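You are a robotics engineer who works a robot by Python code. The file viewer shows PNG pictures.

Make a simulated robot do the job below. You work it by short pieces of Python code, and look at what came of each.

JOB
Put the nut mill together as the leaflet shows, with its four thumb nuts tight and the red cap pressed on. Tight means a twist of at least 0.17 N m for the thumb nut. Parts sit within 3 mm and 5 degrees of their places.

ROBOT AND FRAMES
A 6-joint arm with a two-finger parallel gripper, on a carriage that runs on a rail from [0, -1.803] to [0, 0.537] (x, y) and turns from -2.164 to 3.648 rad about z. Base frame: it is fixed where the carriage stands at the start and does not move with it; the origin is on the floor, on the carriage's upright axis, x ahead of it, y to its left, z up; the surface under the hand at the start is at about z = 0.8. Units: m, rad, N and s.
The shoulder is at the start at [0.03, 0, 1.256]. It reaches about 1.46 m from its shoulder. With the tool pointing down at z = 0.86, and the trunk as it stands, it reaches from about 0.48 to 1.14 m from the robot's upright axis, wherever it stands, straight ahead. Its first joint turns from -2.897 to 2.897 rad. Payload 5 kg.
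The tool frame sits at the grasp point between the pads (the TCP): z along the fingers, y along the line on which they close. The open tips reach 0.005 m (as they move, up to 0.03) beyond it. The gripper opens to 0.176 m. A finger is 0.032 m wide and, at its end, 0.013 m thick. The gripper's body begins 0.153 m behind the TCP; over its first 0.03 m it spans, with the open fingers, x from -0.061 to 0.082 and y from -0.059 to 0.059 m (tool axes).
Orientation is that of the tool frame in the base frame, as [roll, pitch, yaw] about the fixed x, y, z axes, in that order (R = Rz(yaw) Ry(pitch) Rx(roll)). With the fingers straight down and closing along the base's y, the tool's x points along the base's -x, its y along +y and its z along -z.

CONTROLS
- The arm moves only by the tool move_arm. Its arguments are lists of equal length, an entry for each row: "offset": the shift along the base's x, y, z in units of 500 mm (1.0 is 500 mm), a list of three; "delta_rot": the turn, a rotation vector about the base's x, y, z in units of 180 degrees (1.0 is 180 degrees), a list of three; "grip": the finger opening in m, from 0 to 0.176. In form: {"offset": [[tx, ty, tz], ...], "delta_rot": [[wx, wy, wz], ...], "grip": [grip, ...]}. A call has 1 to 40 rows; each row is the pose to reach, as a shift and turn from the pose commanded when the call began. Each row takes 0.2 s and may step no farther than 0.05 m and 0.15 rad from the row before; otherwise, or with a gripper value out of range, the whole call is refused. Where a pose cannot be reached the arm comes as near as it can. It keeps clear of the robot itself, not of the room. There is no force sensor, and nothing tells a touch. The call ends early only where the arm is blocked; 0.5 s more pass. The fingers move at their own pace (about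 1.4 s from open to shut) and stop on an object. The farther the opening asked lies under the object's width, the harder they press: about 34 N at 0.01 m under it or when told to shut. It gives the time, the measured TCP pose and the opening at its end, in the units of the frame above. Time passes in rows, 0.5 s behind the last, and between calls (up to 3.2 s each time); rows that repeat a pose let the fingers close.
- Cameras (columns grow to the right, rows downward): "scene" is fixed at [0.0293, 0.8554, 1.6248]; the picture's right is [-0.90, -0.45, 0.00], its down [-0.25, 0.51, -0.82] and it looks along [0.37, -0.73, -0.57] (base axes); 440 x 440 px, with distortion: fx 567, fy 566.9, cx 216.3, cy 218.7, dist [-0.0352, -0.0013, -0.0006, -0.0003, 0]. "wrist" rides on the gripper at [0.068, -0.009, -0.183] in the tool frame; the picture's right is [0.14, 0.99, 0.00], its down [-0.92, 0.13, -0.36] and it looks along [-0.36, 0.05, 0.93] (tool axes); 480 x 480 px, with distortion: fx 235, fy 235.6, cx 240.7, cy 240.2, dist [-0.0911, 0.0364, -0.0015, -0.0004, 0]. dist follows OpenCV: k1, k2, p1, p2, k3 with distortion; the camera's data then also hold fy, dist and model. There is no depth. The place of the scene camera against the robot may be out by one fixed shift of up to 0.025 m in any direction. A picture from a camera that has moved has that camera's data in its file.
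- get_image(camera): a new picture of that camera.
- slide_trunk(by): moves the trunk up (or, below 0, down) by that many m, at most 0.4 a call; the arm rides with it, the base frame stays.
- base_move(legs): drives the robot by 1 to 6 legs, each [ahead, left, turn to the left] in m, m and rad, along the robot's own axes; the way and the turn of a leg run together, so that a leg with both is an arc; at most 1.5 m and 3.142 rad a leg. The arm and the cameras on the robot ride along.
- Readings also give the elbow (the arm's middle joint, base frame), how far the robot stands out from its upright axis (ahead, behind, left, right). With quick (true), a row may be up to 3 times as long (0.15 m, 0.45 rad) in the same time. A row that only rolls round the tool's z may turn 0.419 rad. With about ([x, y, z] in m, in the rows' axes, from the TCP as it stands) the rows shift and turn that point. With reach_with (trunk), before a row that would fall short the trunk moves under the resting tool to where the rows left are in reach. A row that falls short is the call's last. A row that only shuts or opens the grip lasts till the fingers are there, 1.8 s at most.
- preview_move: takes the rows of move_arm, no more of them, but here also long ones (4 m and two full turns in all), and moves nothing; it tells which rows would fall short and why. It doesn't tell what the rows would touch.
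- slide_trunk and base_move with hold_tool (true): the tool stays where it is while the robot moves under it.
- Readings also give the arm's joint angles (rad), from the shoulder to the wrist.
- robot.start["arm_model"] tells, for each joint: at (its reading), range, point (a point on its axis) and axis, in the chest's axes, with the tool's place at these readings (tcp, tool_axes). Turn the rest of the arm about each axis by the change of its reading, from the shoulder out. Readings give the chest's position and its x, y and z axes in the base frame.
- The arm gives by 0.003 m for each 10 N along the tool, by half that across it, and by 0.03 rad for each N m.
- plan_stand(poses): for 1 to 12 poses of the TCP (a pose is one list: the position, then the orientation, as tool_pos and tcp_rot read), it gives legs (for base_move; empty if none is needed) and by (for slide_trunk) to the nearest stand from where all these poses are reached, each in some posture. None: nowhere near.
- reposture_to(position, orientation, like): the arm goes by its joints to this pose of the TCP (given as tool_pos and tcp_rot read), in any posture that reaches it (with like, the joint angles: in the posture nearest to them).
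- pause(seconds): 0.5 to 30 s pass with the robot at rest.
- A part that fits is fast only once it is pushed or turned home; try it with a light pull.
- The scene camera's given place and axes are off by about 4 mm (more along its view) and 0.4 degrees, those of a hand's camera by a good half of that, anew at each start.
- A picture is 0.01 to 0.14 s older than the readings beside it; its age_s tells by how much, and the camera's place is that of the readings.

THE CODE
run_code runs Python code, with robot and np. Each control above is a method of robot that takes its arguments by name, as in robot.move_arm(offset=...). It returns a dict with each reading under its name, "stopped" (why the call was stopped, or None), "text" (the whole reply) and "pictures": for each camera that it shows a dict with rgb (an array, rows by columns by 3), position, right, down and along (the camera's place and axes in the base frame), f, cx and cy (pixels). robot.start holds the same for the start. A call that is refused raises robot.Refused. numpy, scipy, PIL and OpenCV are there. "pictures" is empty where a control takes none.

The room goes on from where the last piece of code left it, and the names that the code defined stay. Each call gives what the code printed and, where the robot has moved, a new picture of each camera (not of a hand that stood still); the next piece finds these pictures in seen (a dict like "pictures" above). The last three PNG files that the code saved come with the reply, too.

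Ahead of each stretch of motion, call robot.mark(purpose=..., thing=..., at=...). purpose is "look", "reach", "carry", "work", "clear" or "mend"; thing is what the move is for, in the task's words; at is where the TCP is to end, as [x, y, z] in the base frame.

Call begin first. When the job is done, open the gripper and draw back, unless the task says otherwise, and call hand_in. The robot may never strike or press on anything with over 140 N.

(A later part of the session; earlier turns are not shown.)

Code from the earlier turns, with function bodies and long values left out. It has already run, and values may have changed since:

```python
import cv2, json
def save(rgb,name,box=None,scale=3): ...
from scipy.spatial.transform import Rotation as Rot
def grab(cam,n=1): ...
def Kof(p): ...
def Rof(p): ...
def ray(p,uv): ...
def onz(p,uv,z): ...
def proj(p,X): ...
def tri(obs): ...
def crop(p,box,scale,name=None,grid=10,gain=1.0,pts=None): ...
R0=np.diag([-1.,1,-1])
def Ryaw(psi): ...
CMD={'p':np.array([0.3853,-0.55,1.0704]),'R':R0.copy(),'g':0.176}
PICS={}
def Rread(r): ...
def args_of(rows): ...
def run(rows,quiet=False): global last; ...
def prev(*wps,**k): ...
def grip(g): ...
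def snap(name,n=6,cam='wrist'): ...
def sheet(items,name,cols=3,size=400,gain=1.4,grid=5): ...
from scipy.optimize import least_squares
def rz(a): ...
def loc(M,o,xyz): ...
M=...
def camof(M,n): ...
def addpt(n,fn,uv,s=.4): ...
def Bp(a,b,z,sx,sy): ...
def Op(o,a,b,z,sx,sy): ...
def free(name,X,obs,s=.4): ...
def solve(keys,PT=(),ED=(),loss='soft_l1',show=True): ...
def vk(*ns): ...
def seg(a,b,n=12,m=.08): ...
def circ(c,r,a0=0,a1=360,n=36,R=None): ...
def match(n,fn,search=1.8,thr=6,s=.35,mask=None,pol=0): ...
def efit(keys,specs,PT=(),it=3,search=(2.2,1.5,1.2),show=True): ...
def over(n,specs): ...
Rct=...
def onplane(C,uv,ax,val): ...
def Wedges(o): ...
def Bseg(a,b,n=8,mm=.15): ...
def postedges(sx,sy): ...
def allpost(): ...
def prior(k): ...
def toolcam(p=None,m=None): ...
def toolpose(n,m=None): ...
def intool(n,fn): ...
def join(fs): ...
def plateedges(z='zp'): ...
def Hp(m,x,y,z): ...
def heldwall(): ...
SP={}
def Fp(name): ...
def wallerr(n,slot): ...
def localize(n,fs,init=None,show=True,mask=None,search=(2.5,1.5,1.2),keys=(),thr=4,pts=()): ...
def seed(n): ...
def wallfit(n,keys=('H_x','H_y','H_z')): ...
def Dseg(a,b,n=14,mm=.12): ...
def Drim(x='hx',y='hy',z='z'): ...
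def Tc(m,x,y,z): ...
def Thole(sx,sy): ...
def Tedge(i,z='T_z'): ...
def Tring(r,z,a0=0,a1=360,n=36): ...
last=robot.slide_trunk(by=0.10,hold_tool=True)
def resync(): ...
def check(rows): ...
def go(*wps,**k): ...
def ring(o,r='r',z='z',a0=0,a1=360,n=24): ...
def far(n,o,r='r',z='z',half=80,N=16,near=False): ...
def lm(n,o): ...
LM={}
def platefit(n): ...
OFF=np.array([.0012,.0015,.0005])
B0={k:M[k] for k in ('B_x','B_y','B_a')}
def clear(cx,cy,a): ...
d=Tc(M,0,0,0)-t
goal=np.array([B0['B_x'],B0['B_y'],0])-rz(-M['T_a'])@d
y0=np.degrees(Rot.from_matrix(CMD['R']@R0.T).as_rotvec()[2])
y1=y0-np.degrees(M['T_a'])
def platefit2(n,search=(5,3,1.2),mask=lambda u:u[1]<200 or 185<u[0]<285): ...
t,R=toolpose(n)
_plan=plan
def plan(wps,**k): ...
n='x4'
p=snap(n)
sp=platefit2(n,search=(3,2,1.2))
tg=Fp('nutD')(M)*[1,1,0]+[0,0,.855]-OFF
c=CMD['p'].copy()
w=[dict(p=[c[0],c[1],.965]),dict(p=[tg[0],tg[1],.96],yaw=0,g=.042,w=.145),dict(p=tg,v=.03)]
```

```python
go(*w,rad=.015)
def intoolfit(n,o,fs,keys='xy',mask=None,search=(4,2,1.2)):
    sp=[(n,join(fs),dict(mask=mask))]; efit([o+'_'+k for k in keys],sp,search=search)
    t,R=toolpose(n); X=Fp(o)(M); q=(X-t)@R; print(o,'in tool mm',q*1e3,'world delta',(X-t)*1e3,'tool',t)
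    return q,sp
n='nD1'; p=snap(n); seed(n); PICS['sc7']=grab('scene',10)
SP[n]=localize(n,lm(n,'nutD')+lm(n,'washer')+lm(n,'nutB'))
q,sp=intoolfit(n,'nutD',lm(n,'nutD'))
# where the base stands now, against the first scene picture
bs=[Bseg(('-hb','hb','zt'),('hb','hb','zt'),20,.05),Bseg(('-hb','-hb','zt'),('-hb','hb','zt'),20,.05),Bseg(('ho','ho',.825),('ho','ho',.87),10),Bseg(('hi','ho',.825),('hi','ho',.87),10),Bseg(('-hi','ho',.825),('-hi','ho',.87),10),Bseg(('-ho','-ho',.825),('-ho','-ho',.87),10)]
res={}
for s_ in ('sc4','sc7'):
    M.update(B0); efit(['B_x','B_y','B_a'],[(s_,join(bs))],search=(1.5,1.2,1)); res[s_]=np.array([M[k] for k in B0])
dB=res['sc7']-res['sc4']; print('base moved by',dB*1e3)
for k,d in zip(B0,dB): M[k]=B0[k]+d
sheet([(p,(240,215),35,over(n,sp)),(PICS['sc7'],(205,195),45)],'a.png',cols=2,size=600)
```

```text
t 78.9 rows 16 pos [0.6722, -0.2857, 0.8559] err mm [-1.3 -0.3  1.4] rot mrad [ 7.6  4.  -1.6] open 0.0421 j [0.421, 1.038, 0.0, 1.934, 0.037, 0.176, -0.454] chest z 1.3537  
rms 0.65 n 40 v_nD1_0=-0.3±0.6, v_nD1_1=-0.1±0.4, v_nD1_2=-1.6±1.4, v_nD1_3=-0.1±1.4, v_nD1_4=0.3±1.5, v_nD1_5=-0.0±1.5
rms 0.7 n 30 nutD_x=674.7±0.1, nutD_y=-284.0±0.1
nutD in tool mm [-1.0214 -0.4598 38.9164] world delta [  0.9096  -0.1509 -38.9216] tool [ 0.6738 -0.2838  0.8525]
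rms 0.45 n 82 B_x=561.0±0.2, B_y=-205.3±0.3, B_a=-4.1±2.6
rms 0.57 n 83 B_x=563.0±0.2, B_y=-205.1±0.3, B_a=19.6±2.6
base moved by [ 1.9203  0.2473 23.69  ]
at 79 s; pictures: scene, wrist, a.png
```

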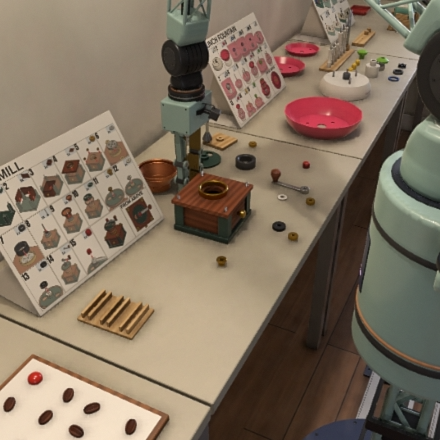

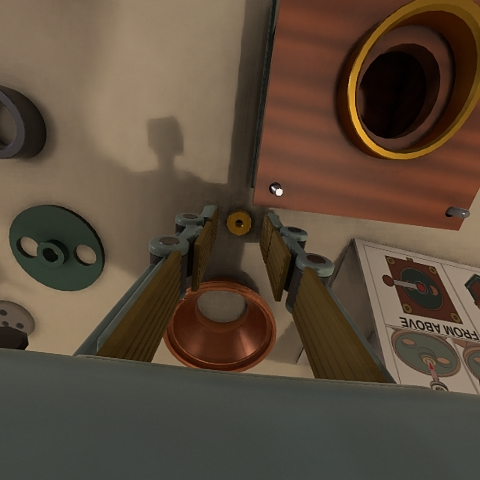

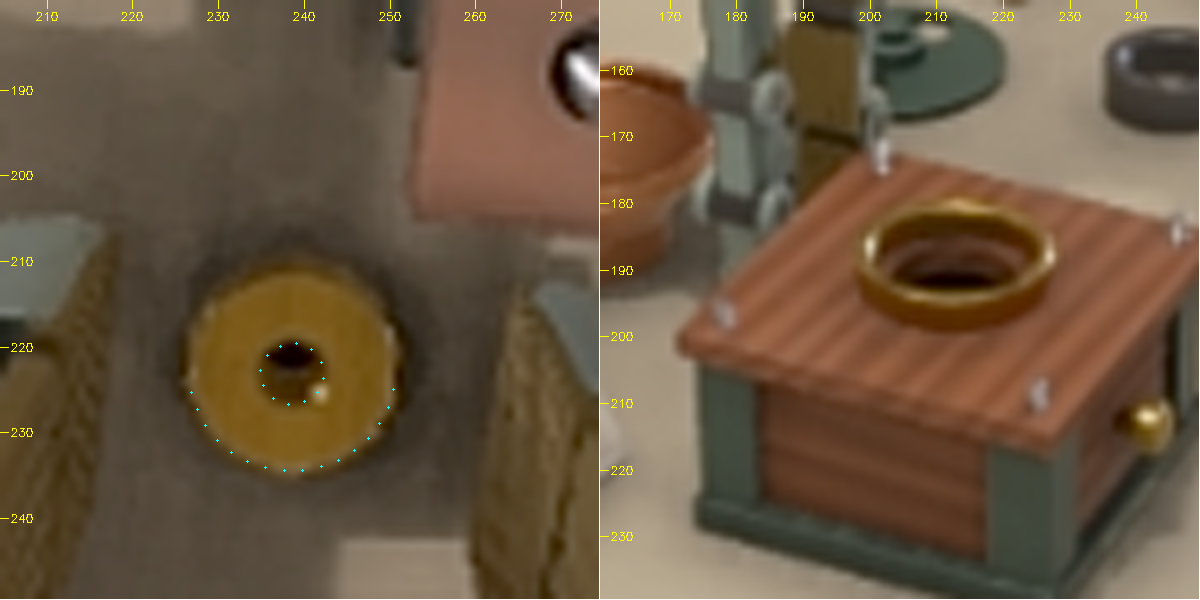

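```python
V0={}
def seed(n,loaded=False):
    for k in vk(n): M[k]=0.
    p=PICS[n]; t,R=toolpose(n); wc=0 if loaded else 1.5
    g=(t+np.array(p['read']['tool_pos'])+[.0011,.0015,-.0003]+wc*(p['cmd']['p']+[.0012,.0015,.0003]))/(2+wc)
    dr=Rot.from_matrix(Rread(p['read'])@R.T).as_rotvec()/2
    for i in range(3): M[f'v_{n}_{i+3}']=V0[f'v_{n}_{i+3}']=dr[i]
    t=toolpose(n)[0]
    for i in range(3): M[f'v_{n}_{i}']=V0[f'v_{n}_{i}']=(g-t)[i]
def prior(k):
    if k.startswith('cw'): return .0025 if int(k[2])<3 else .004
    if k.startswith('cs'): return .015 if int(k[2])<3 else .007
    if k.startswith('v_'): return (.0006 if k in V0 else .0012) if int(k[-1])<3 else (.001 if k in V0 else .0015)
def solve(keys,PT=(),ED=(),loss='soft_l1',show=True):
    views=sorted({q[0] for q in list(PT)+list(ED)}); x0=np.array([M.get(k,0.) for k in keys])
    def f(x):
        m=dict(M); m.update(zip(keys,x)); C={n:camof(m,n) for n in views}; r=[]
        for n in views:
            q=[t for t in PT if t[0]==n]
            if q: r.append(((proj(C[n],[t[1](m) for t in q]).reshape(-1,2)-np.array([t[2] for t in q]))/np.array([t[3] for t in q])[:,None]).ravel())
        for n,fn,idx,uv,nn,s in ED: r.append(((proj(C[n],fn(m)[idx]).reshape(-1,2)-uv)*nn).sum(1)/s)
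        r.append([(m[k]-V0.get(k,0))/prior(k) for k in keys if prior(k)]); r.append((x-x0)/.05)
        return np.concatenate(r)
    s=least_squares(f,x0,x_scale=.001,loss=loss,f_scale=1.5,max_nfev=30); M.update(zip(keys,s.x))
    sd=np.sqrt(np.diag(np.linalg.inv(s.jac.T@s.jac)))
    if show: print('rms',np.sqrt(np.mean(s.fun**2)).round(2),'n',len(s.fun),', '.join(f'{k}={v*1e3:.1f}±{e*1e3:.1f}' for k,v,e in zip(keys,s.x,sd) if not k.startswith('v_')))
    return s
n='nD1'; seed(n); seed('x4')
M['B_rs']=.0021
def stud(sx,sy): return lambda m:circ(Bp('st','st','zs',sx,sy)(m),m['B_rs'],n=12)
sp=[(n,join([Tedge(0),Tedge(3),Tring('T_ri','T_zr')]+lm(n,'nutD')),dict(mask=lambda u:u[1]<240)),
    ('x4',join([Tedge(i) for i in range(4)]+[Tring('T_ri','T_zr')]),dict(mask=lambda u:u[1]<200 or 195<u[0]<280)),('x4',join(lm('x4','nutB')+lm('x4','nutC')+lm('x4','black')))]
M['T_zr']=M['T_z']+.0121
efit(['T_x','T_y','T_a','T_z','T_zr']+vk(n,'x4'),sp,search=(3,2,1.2))
t,R=toolpose(n); print(t,(Fp('nutD')(M)-t)*1e3)
st=[(n,stud(a,b)) for a in (1,-1) for b in (1,-1)]+[('x4',stud(a,b)) for a in (1,-1) for b in (1,-1)]
sheet([(p,(277,189),14,over(n,st)),(p,(458,212),16,over(n,st)),(PICS['x4'],(192,130),14,over('x4',st)),(PICS['x4'],(327,181),14,over('x4',st))],'a.png',cols=2,size=500)
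```

```text
rms 1.15 n 275 T_x=563.2±0.1, T_y=-206.3±0.1, T_a=14.6±1.3, T_z=886.6±0.3, T_zr=898.9±0.4
[ 0.6739 -0.2838  0.8525] [  0.8025  -0.1208 -38.9252]
at 79 s; pictures: a.png
```

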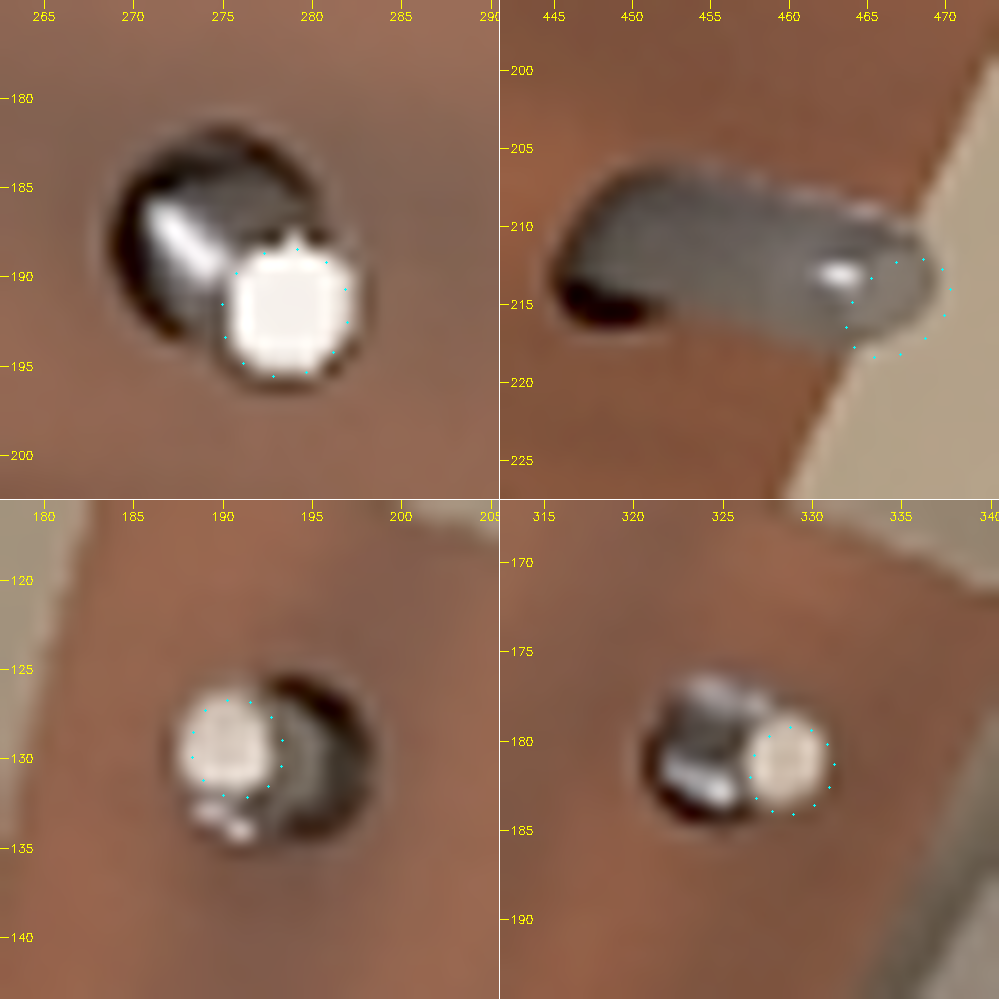

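```python
for o in 'ABCD': M[f'nut{o}_z']=.8143
M.update(T_z=.888,T_zr=.9001)
def centre(n,o,fs=None,search=(4,2,1.2),mask=None,free=('r','h')):
    # view held at its readings; part's centre free, radii free so that edge bias does not matter
    keep={o+'_'+k:M[o+'_'+k] for k in free}
    sp=[(n,join(fs or lm(n,o)),dict(mask=mask))]; efit([o+'_x',o+'_y']+list(keep),sp,search=search); pts=over(n,sp); M.update(keep)
    t,R=toolpose(n); X=Fp(o)(M); q=(X-t)@R; print(o,'in tool mm',q*1e3,'world delta',(X-t)*1e3,'tool',t)
    return X-t,q,pts
n='nD1'; seed(n); d,q,pts=centre(n,'nutD')
tg=CMD['p']+d*[1,1,0]; tg[2]=.832
go(dict(p=tg,v=.012)); grip(0.0)
n='nD2'; p=snap(n); seed(n); d,q,pts=centre(n,'nutD')
sheet([(p,(240,225),30,pts),(grab('scene',4),(195,185),30)],'a.png',cols=2,size=600)
```

```text
rms 0.54 n 32 nutD_x=675.4±0.1, nutD_y=-284.1±0.1, nutD_r=12.1±0.1, nutD_h=3.9±0.1
nutD in tool mm [-1.3742 -0.4073 40.5245] world delta [  1.2411  -0.0925 -40.5307] tool [ 0.6742 -0.284   0.8548]
t 79.9 rows 3 pos [0.6754, -0.2863, 0.8331] err mm [ 0.6 -0.8  1.1] rot mrad [ 7.6  4.  -1.6] open 0.0421 j [0.421, 1.072, 0.0, 1.918, 0.04, 0.157, -0.456] chest z 1.3537  
t 80.7 rows 1 pos [0.6741, -0.2865, 0.8336] err mm [-0.7 -1.   1.6] rot mrad [ 2.6 -1.  -3.6] open 0.0233 j [0.419, 1.073, 0.0, 1.922, 0.023, 0.148, -0.436] chest z 1.3537  
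rms 0.66 n 32 nutD_x=674.8±0.1, nutD_y=-284.2±0.1, nutD_r=12.1±0.1, nutD_h=4.1±0.1
nutD in tool mm [ 0.8528  0.2943 18.1102] world delta [ -0.8481   0.3487 -18.1095] tool [ 0.6757 -0.2845  0.8324]
at 81 s; pictures: scene, wrist, a.png
```

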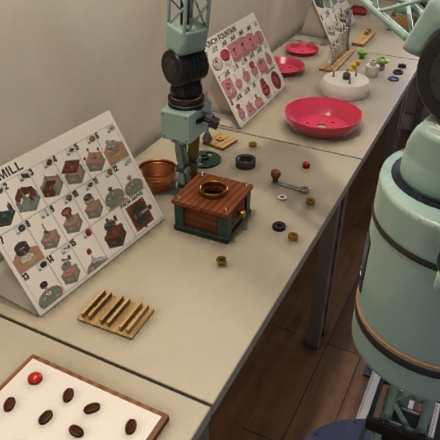

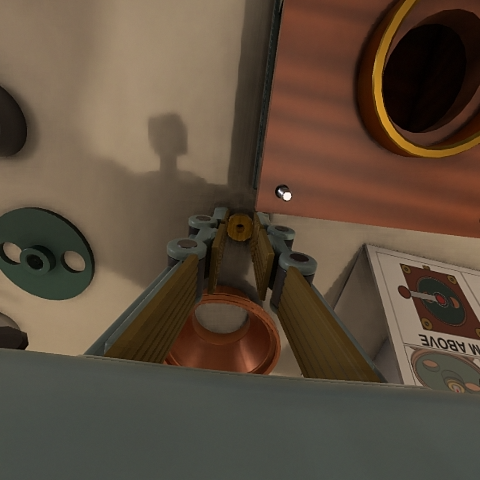

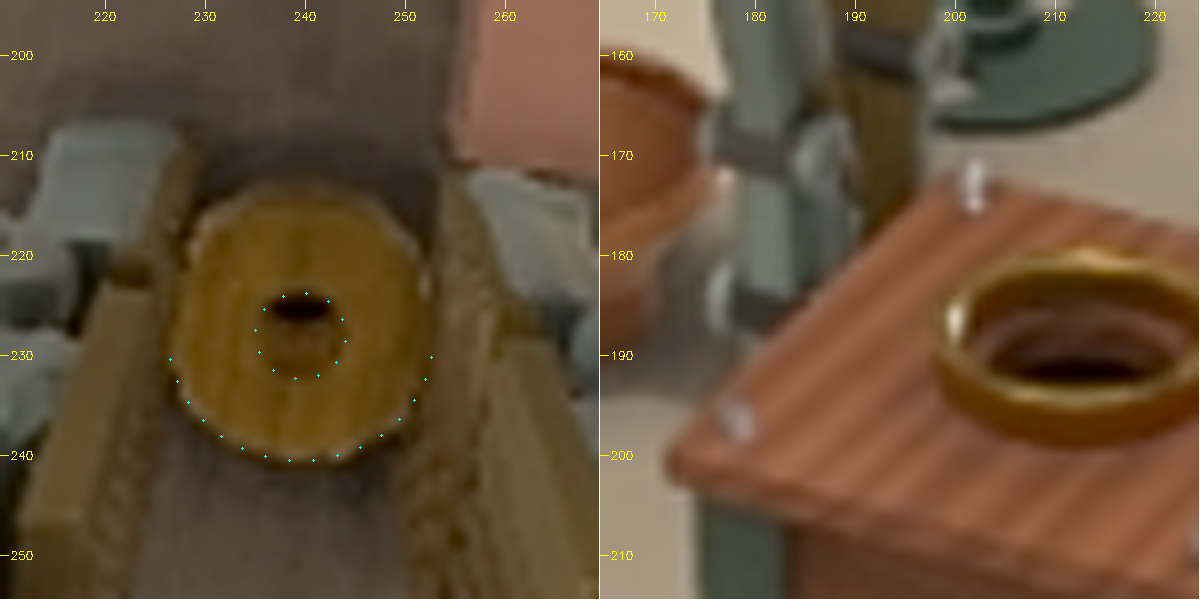

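```python
seed('nD2'); seed('x4'); seed('nD1')
sp=[('nD1',join([Tedge(0),Tedge(3),stud(1,-1)]),dict(mask=lambda u:u[1]<240)),('nD2',join([Tedge(0),Tedge(3),stud(1,-1)]),dict(mask=lambda u:u[1]<240)),
    ('x4',join([Tedge(i) for i in range(4)]+[stud(1,1),stud(-1,1)]),dict(mask=lambda u:u[1]<200 or 195<u[0]<280))]
nz=lambda *ns:[k for k in vk(*ns) if not k.endswith('_2')]
efit(['T_x','T_y','T_a','B_x','B_y','B_a','B_rs']+nz('nD1','nD2','x4'),sp,search=(3,2,1.2))
hand=np.array([.0008,.0003,.0181])
def S(sx,sy): return Bp('st','st','zs',sx,sy)(M)
yw=138; tg=S(1,-1)-Ryaw(yw)@(hand*[1,1,0]); tg[2]=.934; tg-=OFF
robot.mark(purpose='carry',thing='thumb nut',at=[tg[0],tg[1],.922])
c=CMD['p'].copy()
go(dict(p=[c[0],c[1],.945]),dict(p=tg+[0,0,.012],yaw=yw-5,w=.148),dict(p=tg,yaw=yw,v=.01),rad=.012)
n='nD3'; p=snap(n); seed(n)
spT=lambda n:[(n,join([Tedge(i) for i in range(4)]+[Tring('T_ri','T_zr')]+[stud(a,b) for a in(1,-1) for b in (1,-1)]))]
sheet([(p,(240,260),125,over(n,spT(n))),(grab('scene',6),(203,168),25)],'a.png',cols=2,size=750)
```

```text
rms 0.66 n 173 T_x=563.2±0.4, T_y=-206.7±0.4, T_a=13.7±1.1, B_x=563.0±0.4, B_y=-206.0±0.4, B_a=27.0±1.2, B_rs=2.0±0.0
t 85.7 rows 22 pos [0.6252, -0.2682, 0.9343] err mm [-0.3 -0.8  0.8] rot mrad [-1.9  1.7 -3. ] open 0.0233 j [0.421, 0.895, 0.0, 2.089, -0.021, 0.159, -2.805] chest z 1.3537
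at 86 s; pictures: scene, wrist, a.png
```

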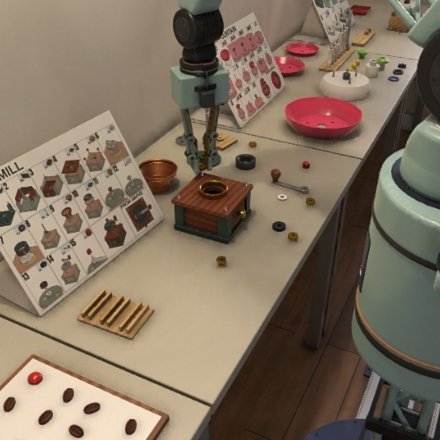

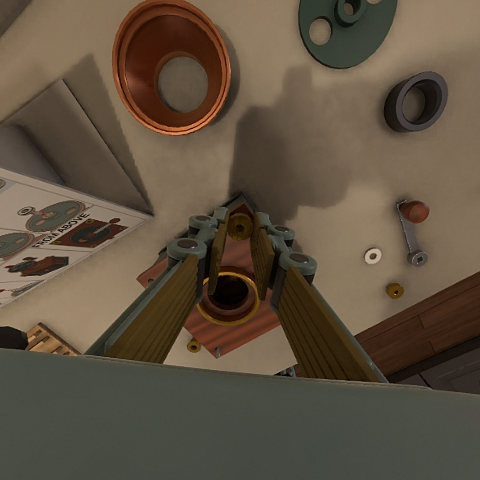

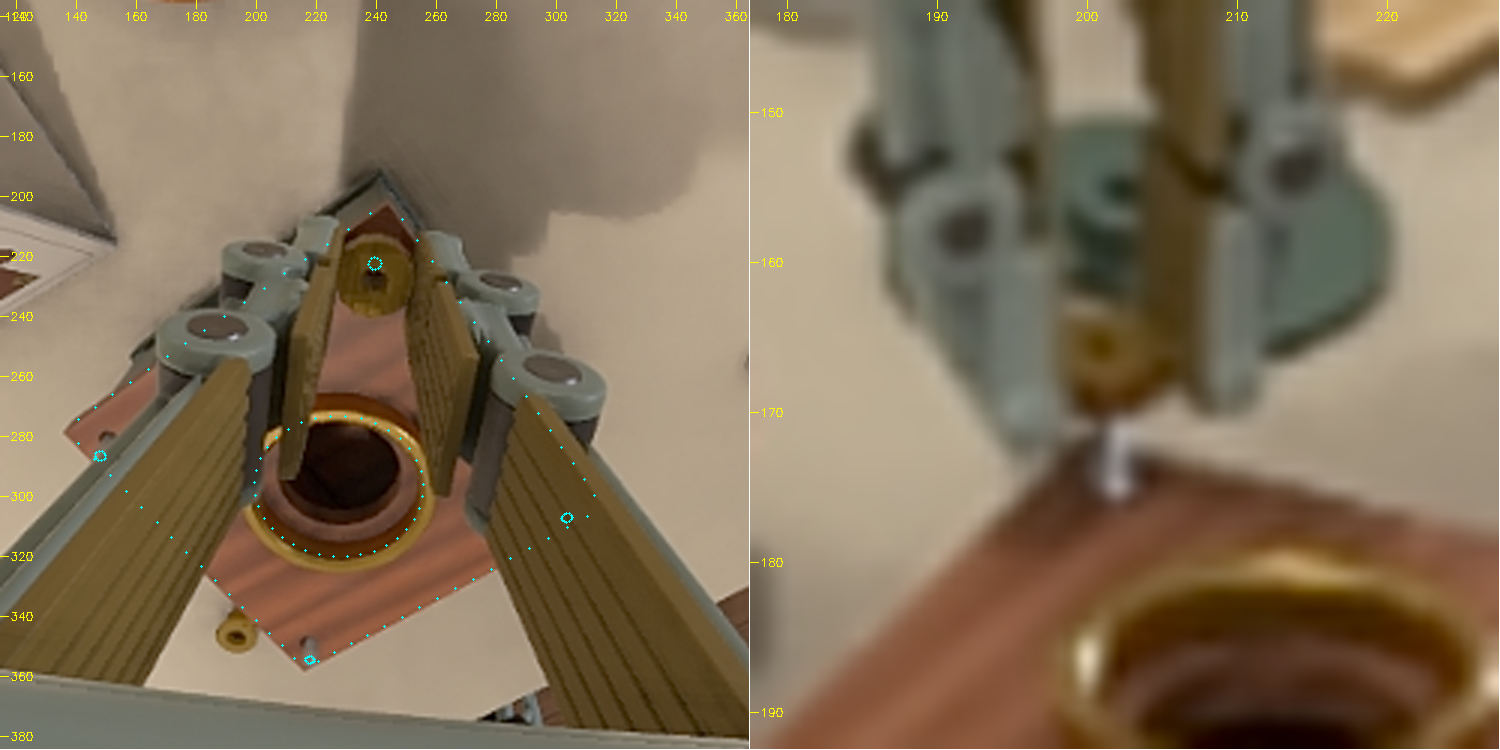

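```python
def fmask(op,extra=None,nutr=16):
    d=(op-.0233)/2*1130; sh=np.array([d,d*.15])
    L=np.array([(230,206),(212,204),(208,214),(187,214),(186,237),(165,239),(162,270),(80,360),(162,366),(199,302),(206,298),(217,298),(228,245)],float)-sh*np.array([1,1,1,1.1,1.1,1.3,1.3,.5,.5,1.2,1.2,1.2,1])[:,None]
    Rr=np.array([(251,209),(269,210),(275,223),(297,226),(298,251),(319,256),(319,280),(395,385),(310,382),(269,306),(257,303),(248,245)],float)+sh*np.array([1,1,1,1.1,1.1,1.3,1.3,.5,.5,1.2,1.2,1])[:,None]
    m=np.zeros((480,480),np.uint8); cv2.fillPoly(m,[np.round(L).astype(np.int32),np.round(Rr).astype(np.int32),np.array([(0,322),(30,325),(32,348),(240,366),(479,390),(479,479),(0,479)],np.int32)],1)
    if nutr: cv2.circle(m,(240,226),nutr,1,-1)
    m=cv2.dilate(m,np.ones((3,3),np.uint8))
    return lambda u:m[int(round(u[1])),int(round(u[0]))]==0
def millloc(n,op=.0233,nutr=16,extra=(),ringon=True,zfree=False):
    sp=[(n,join([Tedge(i) for i in range(4)]+([Tring('T_ri','T_zr')] if ringon else [])+list(extra)),dict(mask=fmask(op,nutr=nutr)))]
    efit(vk(n) if zfree else nz(n),sp,search=(2.5,1.5,1.2)); return sp
def Tedge(i,z='T_z'):
    c=[(1,-1),(1,1),(-1,1),(-1,-1)]; a,b=c[i],c[(i+1)%4]
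    return lambda m:seg(Tc(m,a[0]*m['T_h'],a[1]*m['T_h'],m[z]),Tc(m,b[0]*m['T_h'],b[1]*m['T_h'],m[z]),30,.015)
def inhand(n,o,z,fs=None,**k):
    t,R=toolpose(n); X=t+R@np.array([0,0,z]); M[o+'_x'],M[o+'_y'],M[o+'_z']=X
    return centre(n,o,fs,**k)
n='nD3'; seed(n); sp=millloc(n,extra=[stud(-1,1)])
d,q,pts=inhand(n,'nutD',.0181)
t,R=toolpose(n); bot=t+R@(q+[0,0,.012]); print('nut bottom - stud top mm',(bot-S(1,-1))*1e3)
sheet([(p,(240,260),125,over(n,sp)),(p,(240,220),30,np.vstack([pts,over(n,sp)]))],'a.png',cols=2,size=750)
```

```text
rms 0.85 n 93 
rms 1.01 n 32 nutD_x=628.1±0.1, nutD_y=-267.4±0.1, nutD_r=12.0±0.1, nutD_h=3.7±0.1
nutD in tool mm [ 1.0436 -0.0664 18.1031] world delta [  0.823   -0.7303 -18.0998] tool [ 0.6273 -0.2667  0.9342]
nut bottom - stud top mm [ 1.0069 -0.7842  5.1692]
at 86 s; pictures: a.png
```

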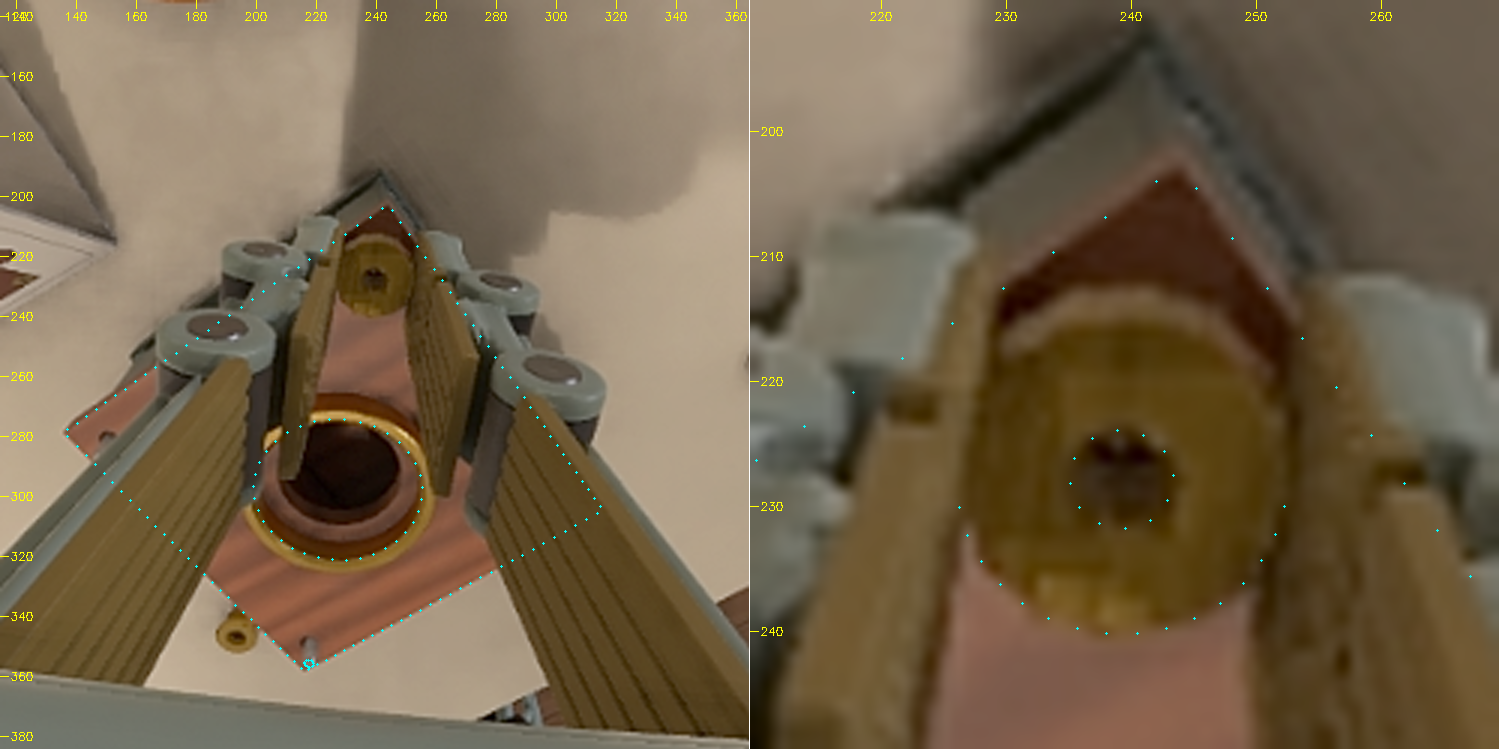

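```python
c=CMD['p']+[-.001,.0008,0]
go(dict(p=c+[0,0,-.003],v=.003),dict(p=c+[0,0,-.0095],v=.003),rad=.001)
def nutstate(n,st,o='nutD',hz=.0181,op=.0233,show=True,loaded=True,zfree=True):
    p=snap(n); seed(n,loaded); print('seed z',toolpose(n)[0][2]); sp=millloc(n,op,extra=[stud(-st[0],-st[1])],zfree=zfree)
    d,q,pts=inhand(n,o,hz); t,R=toolpose(n); bot=t+R@(q+[0,0,.012]); print('nut bottom - stud top mm',(bot-S(*st))*1e3,'cmd z',CMD['p'][2],'rot mrad',Rot.from_matrix(R@CMD['R'].T).as_rotvec()*1e3)
    sc=grab('scene',6); PICS['s_'+n]=sc
    if show: sheet([(p,(240,225),30,np.vstack([pts,over(n,sp)])),(sc,proj(camof(M,'sc0'),S(*st)),18)],'a.png',cols=2,size=600)
    return bot-S(*st),q
nutstate('nD4',(1,-1))
```

```text
t 86.9 rows 4 pos [0.625, -0.2675, 0.9246] err mm [ 0.5 -0.9  0.6] rot mrad [-2.6  1.  -7. ] open 0.0233 j [0.419, 0.909, 0.0, 2.087, -0.03, 0.143, -2.794] chest z 1.3536  
seed z 0.9249778887862263
rms 0.92 n 90 
rms 1.18 n 32 nutD_x=627.6±0.1, nutD_y=-267.6±0.1, nutD_r=12.3±0.2, nutD_h=3.8±0.1
nutD in tool mm [ 1.2347  0.0115 18.1022] world delta [  0.8889  -0.9044 -18.0999] tool [ 0.6267 -0.2667  0.9234]
nut bottom - stud top mm [ 0.4961 -0.9099 -5.608 ] cmd z 0.9240000000000002 rot mrad [-3.5475  0.8642 -6.1   ]
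at 87 s; pictures: scene, wrist, a.png
```

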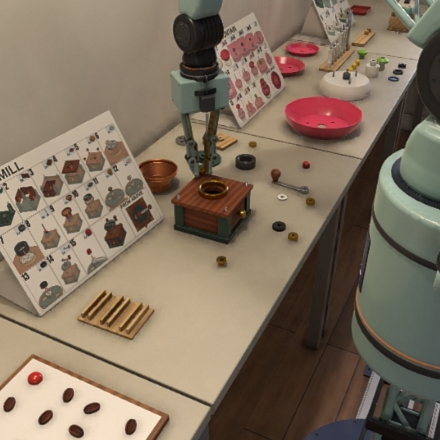

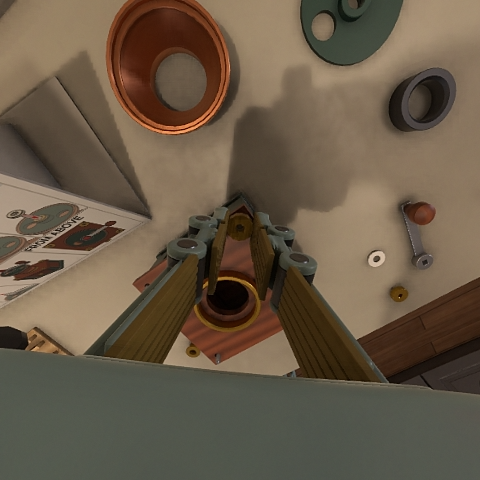

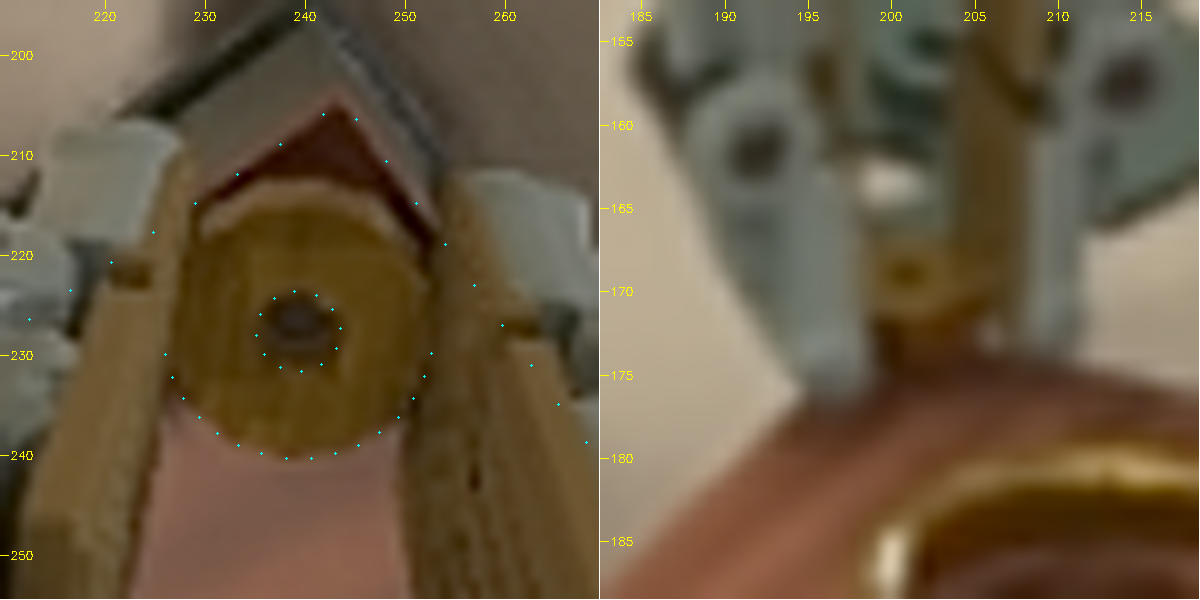

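```python
go(dict(p=CMD['p']+[-.0003,.0006,-.005],v=.003))
nutstate('nD5',(1,-1))
```

```text
t 87.4 rows 2 pos [0.625, -0.2674, 0.9246] err mm [ 0.8 -1.4  5.6] rot mrad [-5.4  0.9 -7. ] open 0.0233 j [0.419, 0.911, 0.0, 2.087, -0.042, 0.141, -2.782] chest z 1.3539  
seed z 0.9245584496253911
rms 1.06 n 85 
rms 1.16 n 32 nutD_x=627.3±0.2, nutD_y=-267.4±0.1, nutD_r=12.1±0.2, nutD_h=3.8±0.1
nutD in tool mm [ 1.0923  0.0737 18.1043] world delta [  0.7642  -0.8827 -18.0998] tool [ 0.6265 -0.2665  0.923 ]
nut bottom - stud top mm [ 0.2031 -0.7138 -6.0122] cmd z 0.9190000000000002 rot mrad [-5.1253 -0.3526 -5.5937]
at 87 s; pictures: scene, wrist, a.png
```

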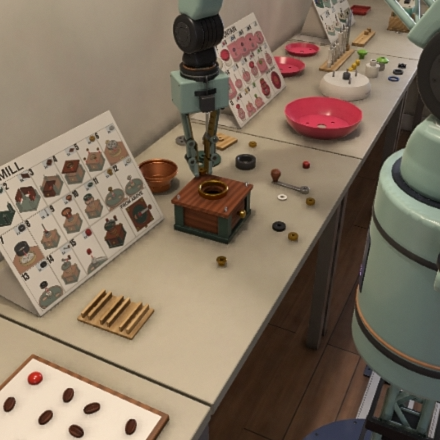

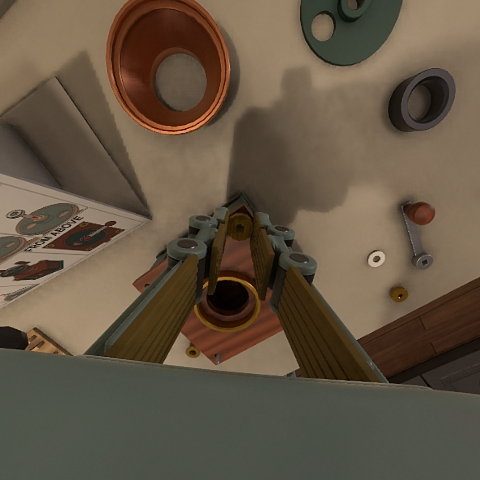

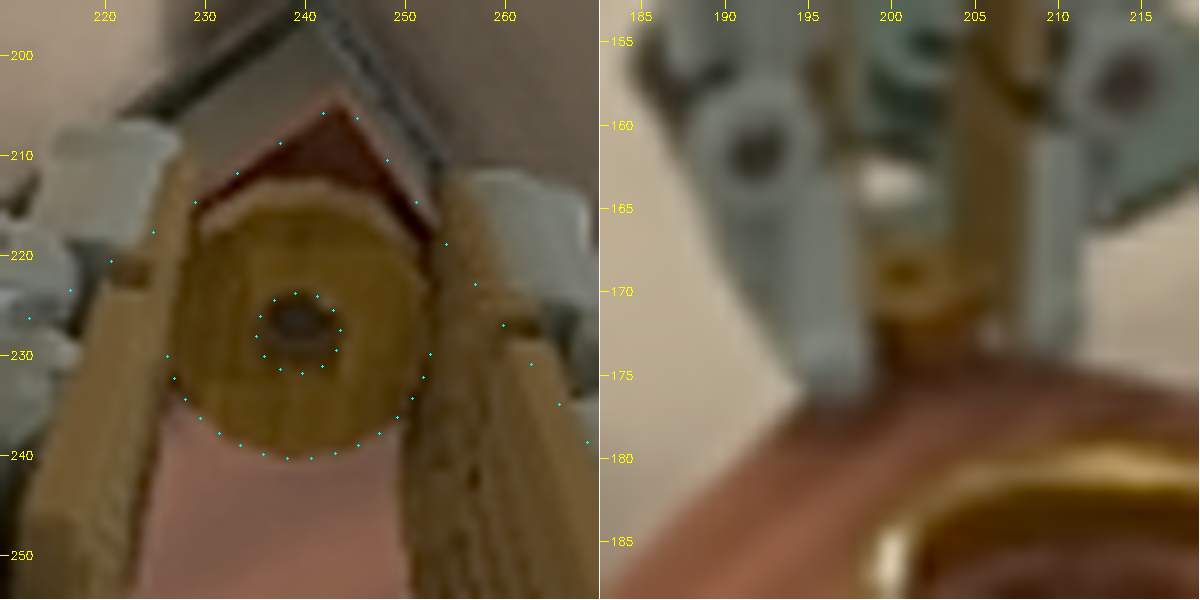

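```python
def yawof(R): 
    return np.degrees(np.arctan2(-R[1,0],-R[0,0]))
def twistrows(deg,ecc,dz=0.,step=20.,g=None):
    # turn about the nut's own axis (ecc in the tool frame); deg<0 is clockwise
    N=int(np.ceil(abs(deg)/step))+1; f=np.r_[.5,np.ones(max(N-2,0)),.5] if N>1 else np.ones(1); f=np.cumsum(f)/f.sum()
    e=CMD['R']@np.array([ecc[0],ecc[1],0]); c=CMD['p']+e
    return [(c-rz(np.radians(deg*k))@e+[0,0,dz*k],rz(np.radians(deg*k))@CMD['R'],CMD['g'] if g is None else g) for k in f]
robot.mark(purpose='work',thing='thumb nut',at=[CMD['p'][0],CMD['p'][1],.919])
rows=twistrows(-120,(.001,0),dz=.001)
try: run(rows)
except robot.Refused as e:
    print('refused',e)
```

```text
t 89.3 rows 7 pos [0.628, -0.2688, 0.9233] err mm [ 2.1 -2.4  3.3] rot mrad [ 6.5 -5.2  2.4] open 0.0233 j [0.426, 0.913, 0.0, 2.082, 0.061, 0.145, -0.801] chest z 1.353
at 89 s; pictures: scene, wrist
```

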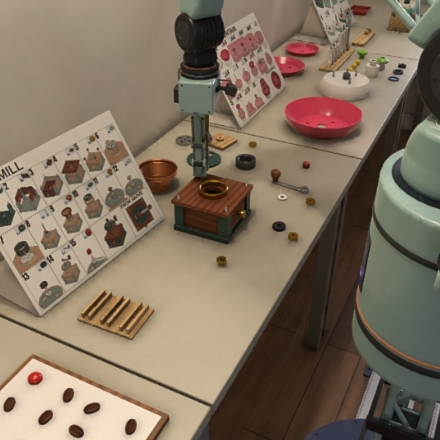

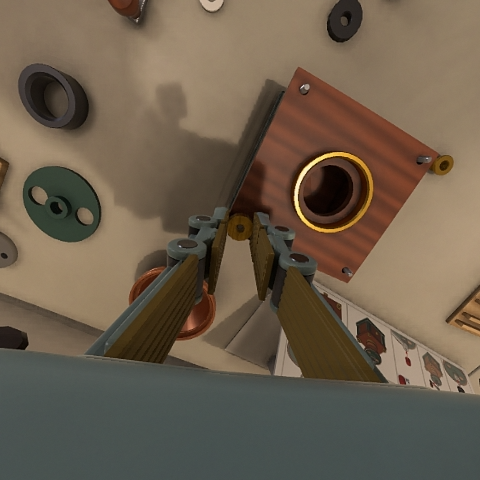

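```python
d,q=nutstate('nD6',(1,-1))
for n in ('nD3','nD4','nD5','nD6'):
    t,R=toolpose(n); print(n,'tool-stud',(t-S(1,-1))*1e3,'tool-cmd',(t-PICS[n]['cmd']['p'])*1e3,'read-cmd',(PICS[n]['read']['tool_pos']-PICS[n]['cmd']['p'])*1e3,'stud in tool',((S(1,-1)-t)@R)*1e3)
```

```text
seed z 0.9229688863094709
rms 1.14 n 151 
rms 0.72 n 32 nutD_x=626.7±0.1, nutD_y=-267.1±0.1, nutD_r=12.2±0.1, nutD_h=4.0±0.1
nutD in tool mm [ 1.0532  0.3321 18.0941] world delta [ -1.0089   0.0735 -18.0995] tool [ 0.6277 -0.2672  0.9219]
nut bottom - stud top mm [-0.3319 -0.3641 -7.1905] cmd z 0.9200000000000002 rot mrad [ 4.714  -5.2737  2.1091]
nD3 tool-stud [ 0.1801 -0.0021 35.2689] tool-cmd [1.7739 0.7396 0.719 ] read-cmd [-0.2818 -0.7537  0.8   ] stud in tool [-0.2452  0.0142 35.2686]
nD4 tool-stud [-0.3824  0.0371 24.4918] tool-cmd [ 2.2114 -0.0212 -0.5582] read-cmd [ 0.5182 -0.8537  0.6   ] stud in tool [ 0.2649 -0.3088 24.4915]
nD5 tool-stud [-0.5651  0.2304 24.0874] tool-cmd [ 2.3286 -0.4279  4.0374] read-cmd [ 0.8182 -1.3537  5.6   ] stud in tool [ 0.4838 -0.296  24.0885]
nD6 tool-stud [ 0.6138 -0.4942 22.9087] tool-cmd [ 1.8134 -0.7924  1.8587] read-cmd [ 2.124  -2.3936  3.3   ] stud in tool [ 0.578   0.5954 22.9073]
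at 89 s; pictures: a.png
```

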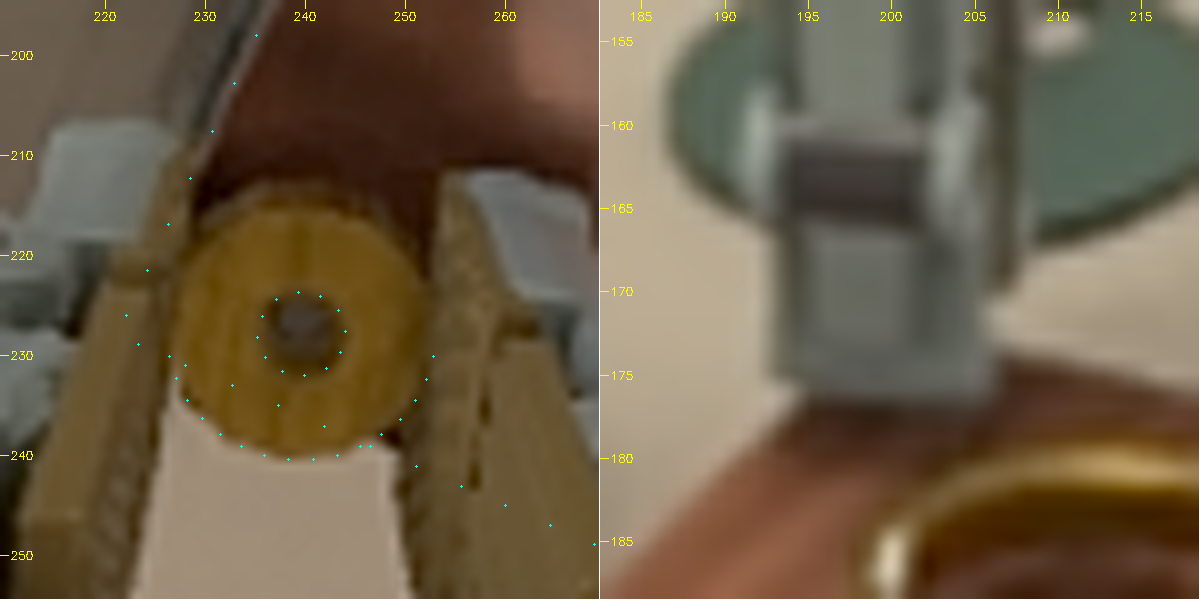

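```python
rows=twistrows(-208,(.00055,0),dz=-.0015,step=22)
rows=[(r[0]+np.array([.0003,-.001,0])*min(1,(i+1)/2),r[1],r[2]) for i,r in enumerate(rows)]
print(check(rows)); run(rows)
d,q=nutstate('nD7',(1,-1))
def rep(*ns,st=(1,-1)):
    for n in ns:
        t,R=toolpose(n); print(n,'tool-stud',(t-S(*st))*1e3,'tool-cmd',(t-PICS[n]['cmd']['p'])*1e3,'read-cmd',(PICS[n]['read']['tool_pos']-PICS[n]['cmd']['p'])*1e3,'stud in tool',((S(*st)-t)@R)*1e3)
rep('nD7')
```

```text
True
t 92.2 rows 11 pos [0.6248, -0.2686, 0.9216] err mm [-0.3 -1.1  3.1] rot mrad [-4.2  2.8 -2.5] open 0.0233 j [0.421, 0.915, 0.0, 2.084, -0.033, 0.143, 2.93] chest z 1.3523  
seed z 0.9213680650022216
rms 0.66 n 84 
rms 0.74 n 31 nutD_x=628.2±0.1, nutD_y=-267.8±0.1, nutD_r=13.4±0.1, nutD_h=2.5±0.1
nutD in tool mm [ 2.0732  0.0923 18.0967] world delta [  1.9837  -0.5063 -18.0999] tool [ 0.6262 -0.2673  0.921 ]
nut bottom - stud top mm [ 1.1186 -1.0947 -8.0539] cmd z 0.9185000000000002 rot mrad [-2.851   2.2697 -1.8663]
nD7 tool-stud [-0.8379 -0.5543 22.0459] tool-cmd [1.1264 0.2221 2.4959] read-cmd [-0.3113 -1.1192  3.1   ] stud in tool [ 0.7659 -0.7633 22.0423]
at 92 s; pictures: scene, wrist, a.png
```

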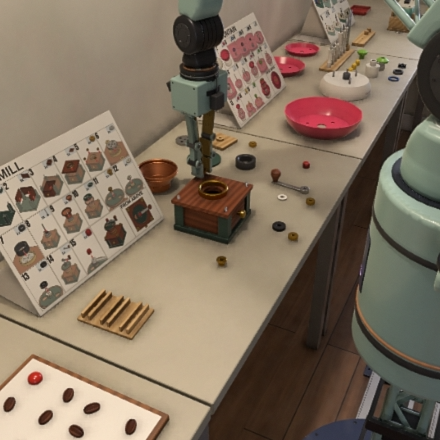

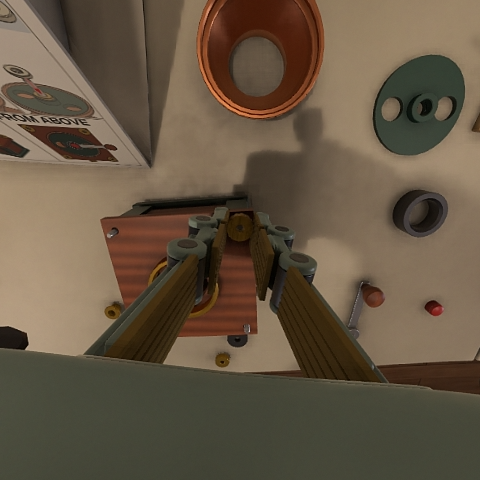

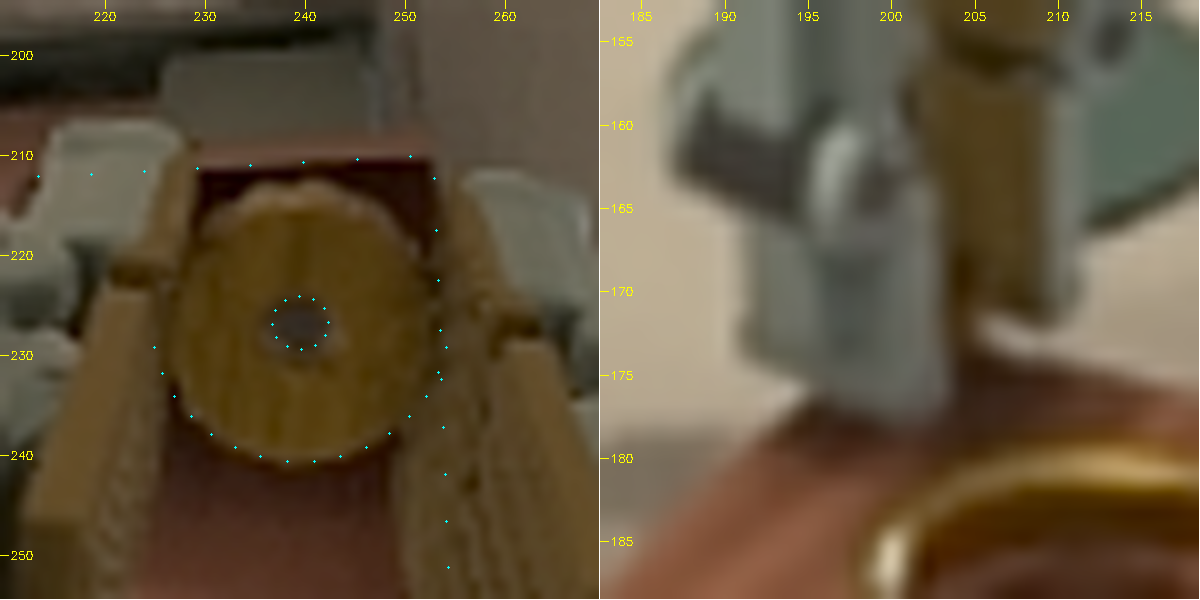

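```python
def rewind(cen,deg,z):
    grip(.036)
    rows=twistrows(deg,(0,0),step=23); d=np.array([cen[0],cen[1],z])-CMD['p']
    rows=[(r[0]+d*min(1,(i+1)/5),r[1],r[2]) for i,r in enumerate(rows)]
    assert check(rows); run(rows)
cen=S(1,-1)-[.0015,.0008,0]
rewind(cen,328,.921)
n='nD8'; p=snap(n); seed(n); sp=millloc(n,.036,extra=[stud(-1,1)]); rep(n)
M['nutD_x'],M['nutD_y']=S(1,-1)[:2]; M['nutD_z']=.9034; d,q,pts=centre(n,'nutD')
sheet([(p,(240,225),30,np.vstack([pts,over(n,sp)])),(grab('scene',8),proj(camof(M,'sc0'),S(1,-1)),18)],'a.png',cols=2,size=600)
```

```text
t 92.9 rows 1 pos [0.6252, -0.2678, 0.9203] err mm [ 0.1 -0.3  1.8] rot mrad [-5.8  5.1 -2.5] open 0.0364 j [0.421, 0.918, 0.0, 2.084, -0.037, 0.141, 2.934] chest z 1.3523  
t 97.2 rows 16 pos [0.6254, -0.2676, 0.921] err mm [-0.2 -0.1  0. ] rot mrad [-2.7  2.4  7. ] open 0.0364 j [0.421, 0.915, 0.0, 2.086, -0.023, 0.143, -2.813] chest z 1.3523  
rms 1.13 n 81 
nD8 tool-stud [-0.0256  0.0651 22.1566] tool-cmd [1.4744 0.8651 0.1066] read-cmd [-0.1756 -0.0955  0.    ] stud in tool [ 0.0017 -0.0106 22.1567]
rms 0.86 n 32 nutD_x=627.6±0.1, nutD_y=-267.6±0.1, nutD_r=12.5±0.1, nutD_h=3.7±0.1
nutD in tool mm [ 1.0071  0.3509 17.7101] world delta [  0.5347  -0.9882 -17.7066] tool [ 0.6271 -0.2666  0.9211]
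at 97 s; pictures: scene, wrist, a.png
```

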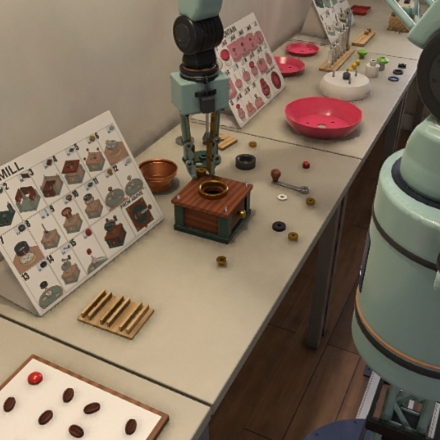

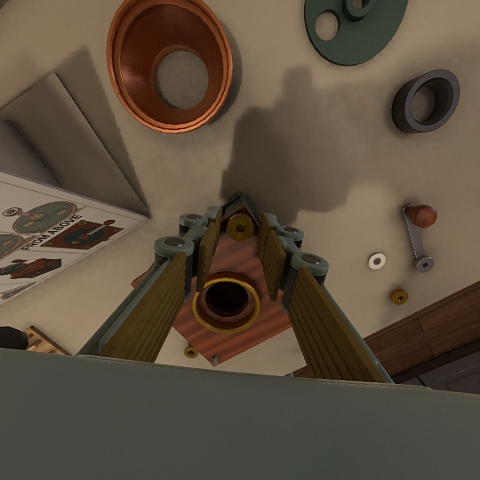

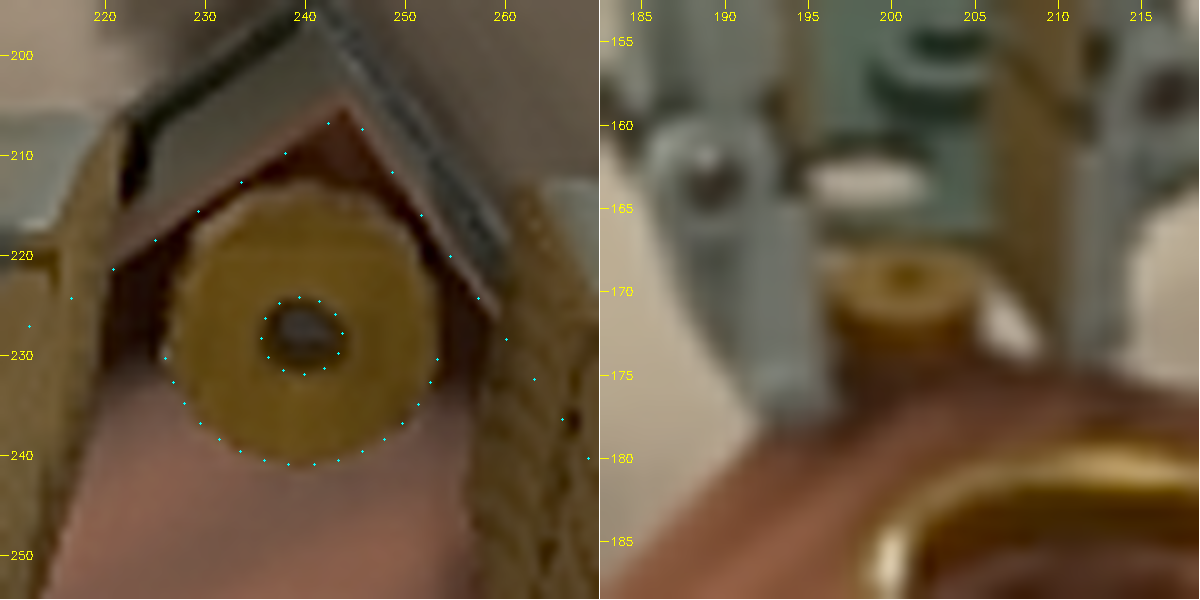

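```python
grip(0.0)
def lag():
    p=grab('wrist',1); a=Rot.from_matrix(Rof(p)@Rct.T@CMD['R'].T).as_rotvec()[2]; b=Rot.from_matrix(Rread(last)@CMD['R'].T).as_rotvec()[2]
    j=last['joint angles']; yj=-(j[0]+j[6]+j[4]*np.cos(j[5])); c=(yj-np.radians(yawof(CMD['R']))+np.pi)%(2*np.pi)-np.pi
    print('  lag mrad cam %.1f read %.1f joints %.1f'%(a*1e3,b*1e3,c*1e3)); return (a+b)/2
lag()
for k in range(3):
    run(twistrows(-108,(.0002,0),dz=-.0008,step=22))
    if lag()>.012: break
d,q=nutstate('nD9',(1,-1)); rep('nD9')
```

```text
t 98.0 rows 1 pos [0.6254, -0.2676, 0.9209] err mm [-0.2 -0.1 -0.1] rot mrad [-2.7  3.8 -4. ] open 0.0245 j [0.421, 0.915, 0.0, 2.086, -0.021, 0.143, -2.803] chest z 1.3523  
  lag mrad cam -3.1 read -4.0 joints -5.8
t 99.8 rows 6 pos [0.6268, -0.2683, 0.921] err mm [ 0.9 -0.8  0.8] rot mrad [ 2.8 -4.1 -3. ] open 0.0245 j [0.424, 0.916, 0.0, 2.084, 0.037, 0.138, -0.979] chest z 1.3531  
  lag mrad cam -5.2 read -3.0 joints -5.2
t 101.5 rows 6 pos [0.6255, -0.2682, 0.9197] err mm [-0.3 -0.4  0.3] rot mrad [ -3.9 -10.6  -2.2] open 0.024 j [0.424, 0.916, 0.0, 2.091, 0.005, 0.122, 0.934] chest z 1.3531  
  lag mrad cam -1.3 read -2.2 joints -1.6
t 103.4 rows 6 pos [0.6254, -0.2675, 0.9186] err mm [-0.1  0.1  0. ] rot mrad [-4.2 -5.6 -8.3] open 0.0231 j [0.421, 0.918, 0.0, 2.091, -0.019, 0.126, 2.852] chest z 1.3531  
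  lag mrad cam -7.9 read -8.3 joints -7.8
seed z 0.9187877422253836
rms 0.86 n 97 
rms 0.83 n 31 nutD_x=626.7±0.2, nutD_y=-267.6±0.1, nutD_r=12.6±0.2, nutD_h=3.9±0.1
nutD in tool mm [-0.4328  0.3556 18.0984] world delta [ -0.3546  -0.3909 -18.0994] tool [ 0.627  -0.2672  0.9185]
nut bottom - stud top mm [ -0.3086  -0.9421 -10.5609] cmd z 0.9186 rot mrad [-4.7656 -6.4206 -9.2002]
nD9 tool-stud [-0.0308 -0.4937 19.5381] tool-cmd [ 1.5195  0.4193 -0.1119] read-cmd [-0.1253  0.1174  0.    ] stud in tool [-0.1604 -0.5728 19.5353]
at 103 s; pictures: scene, wrist, a.png
```

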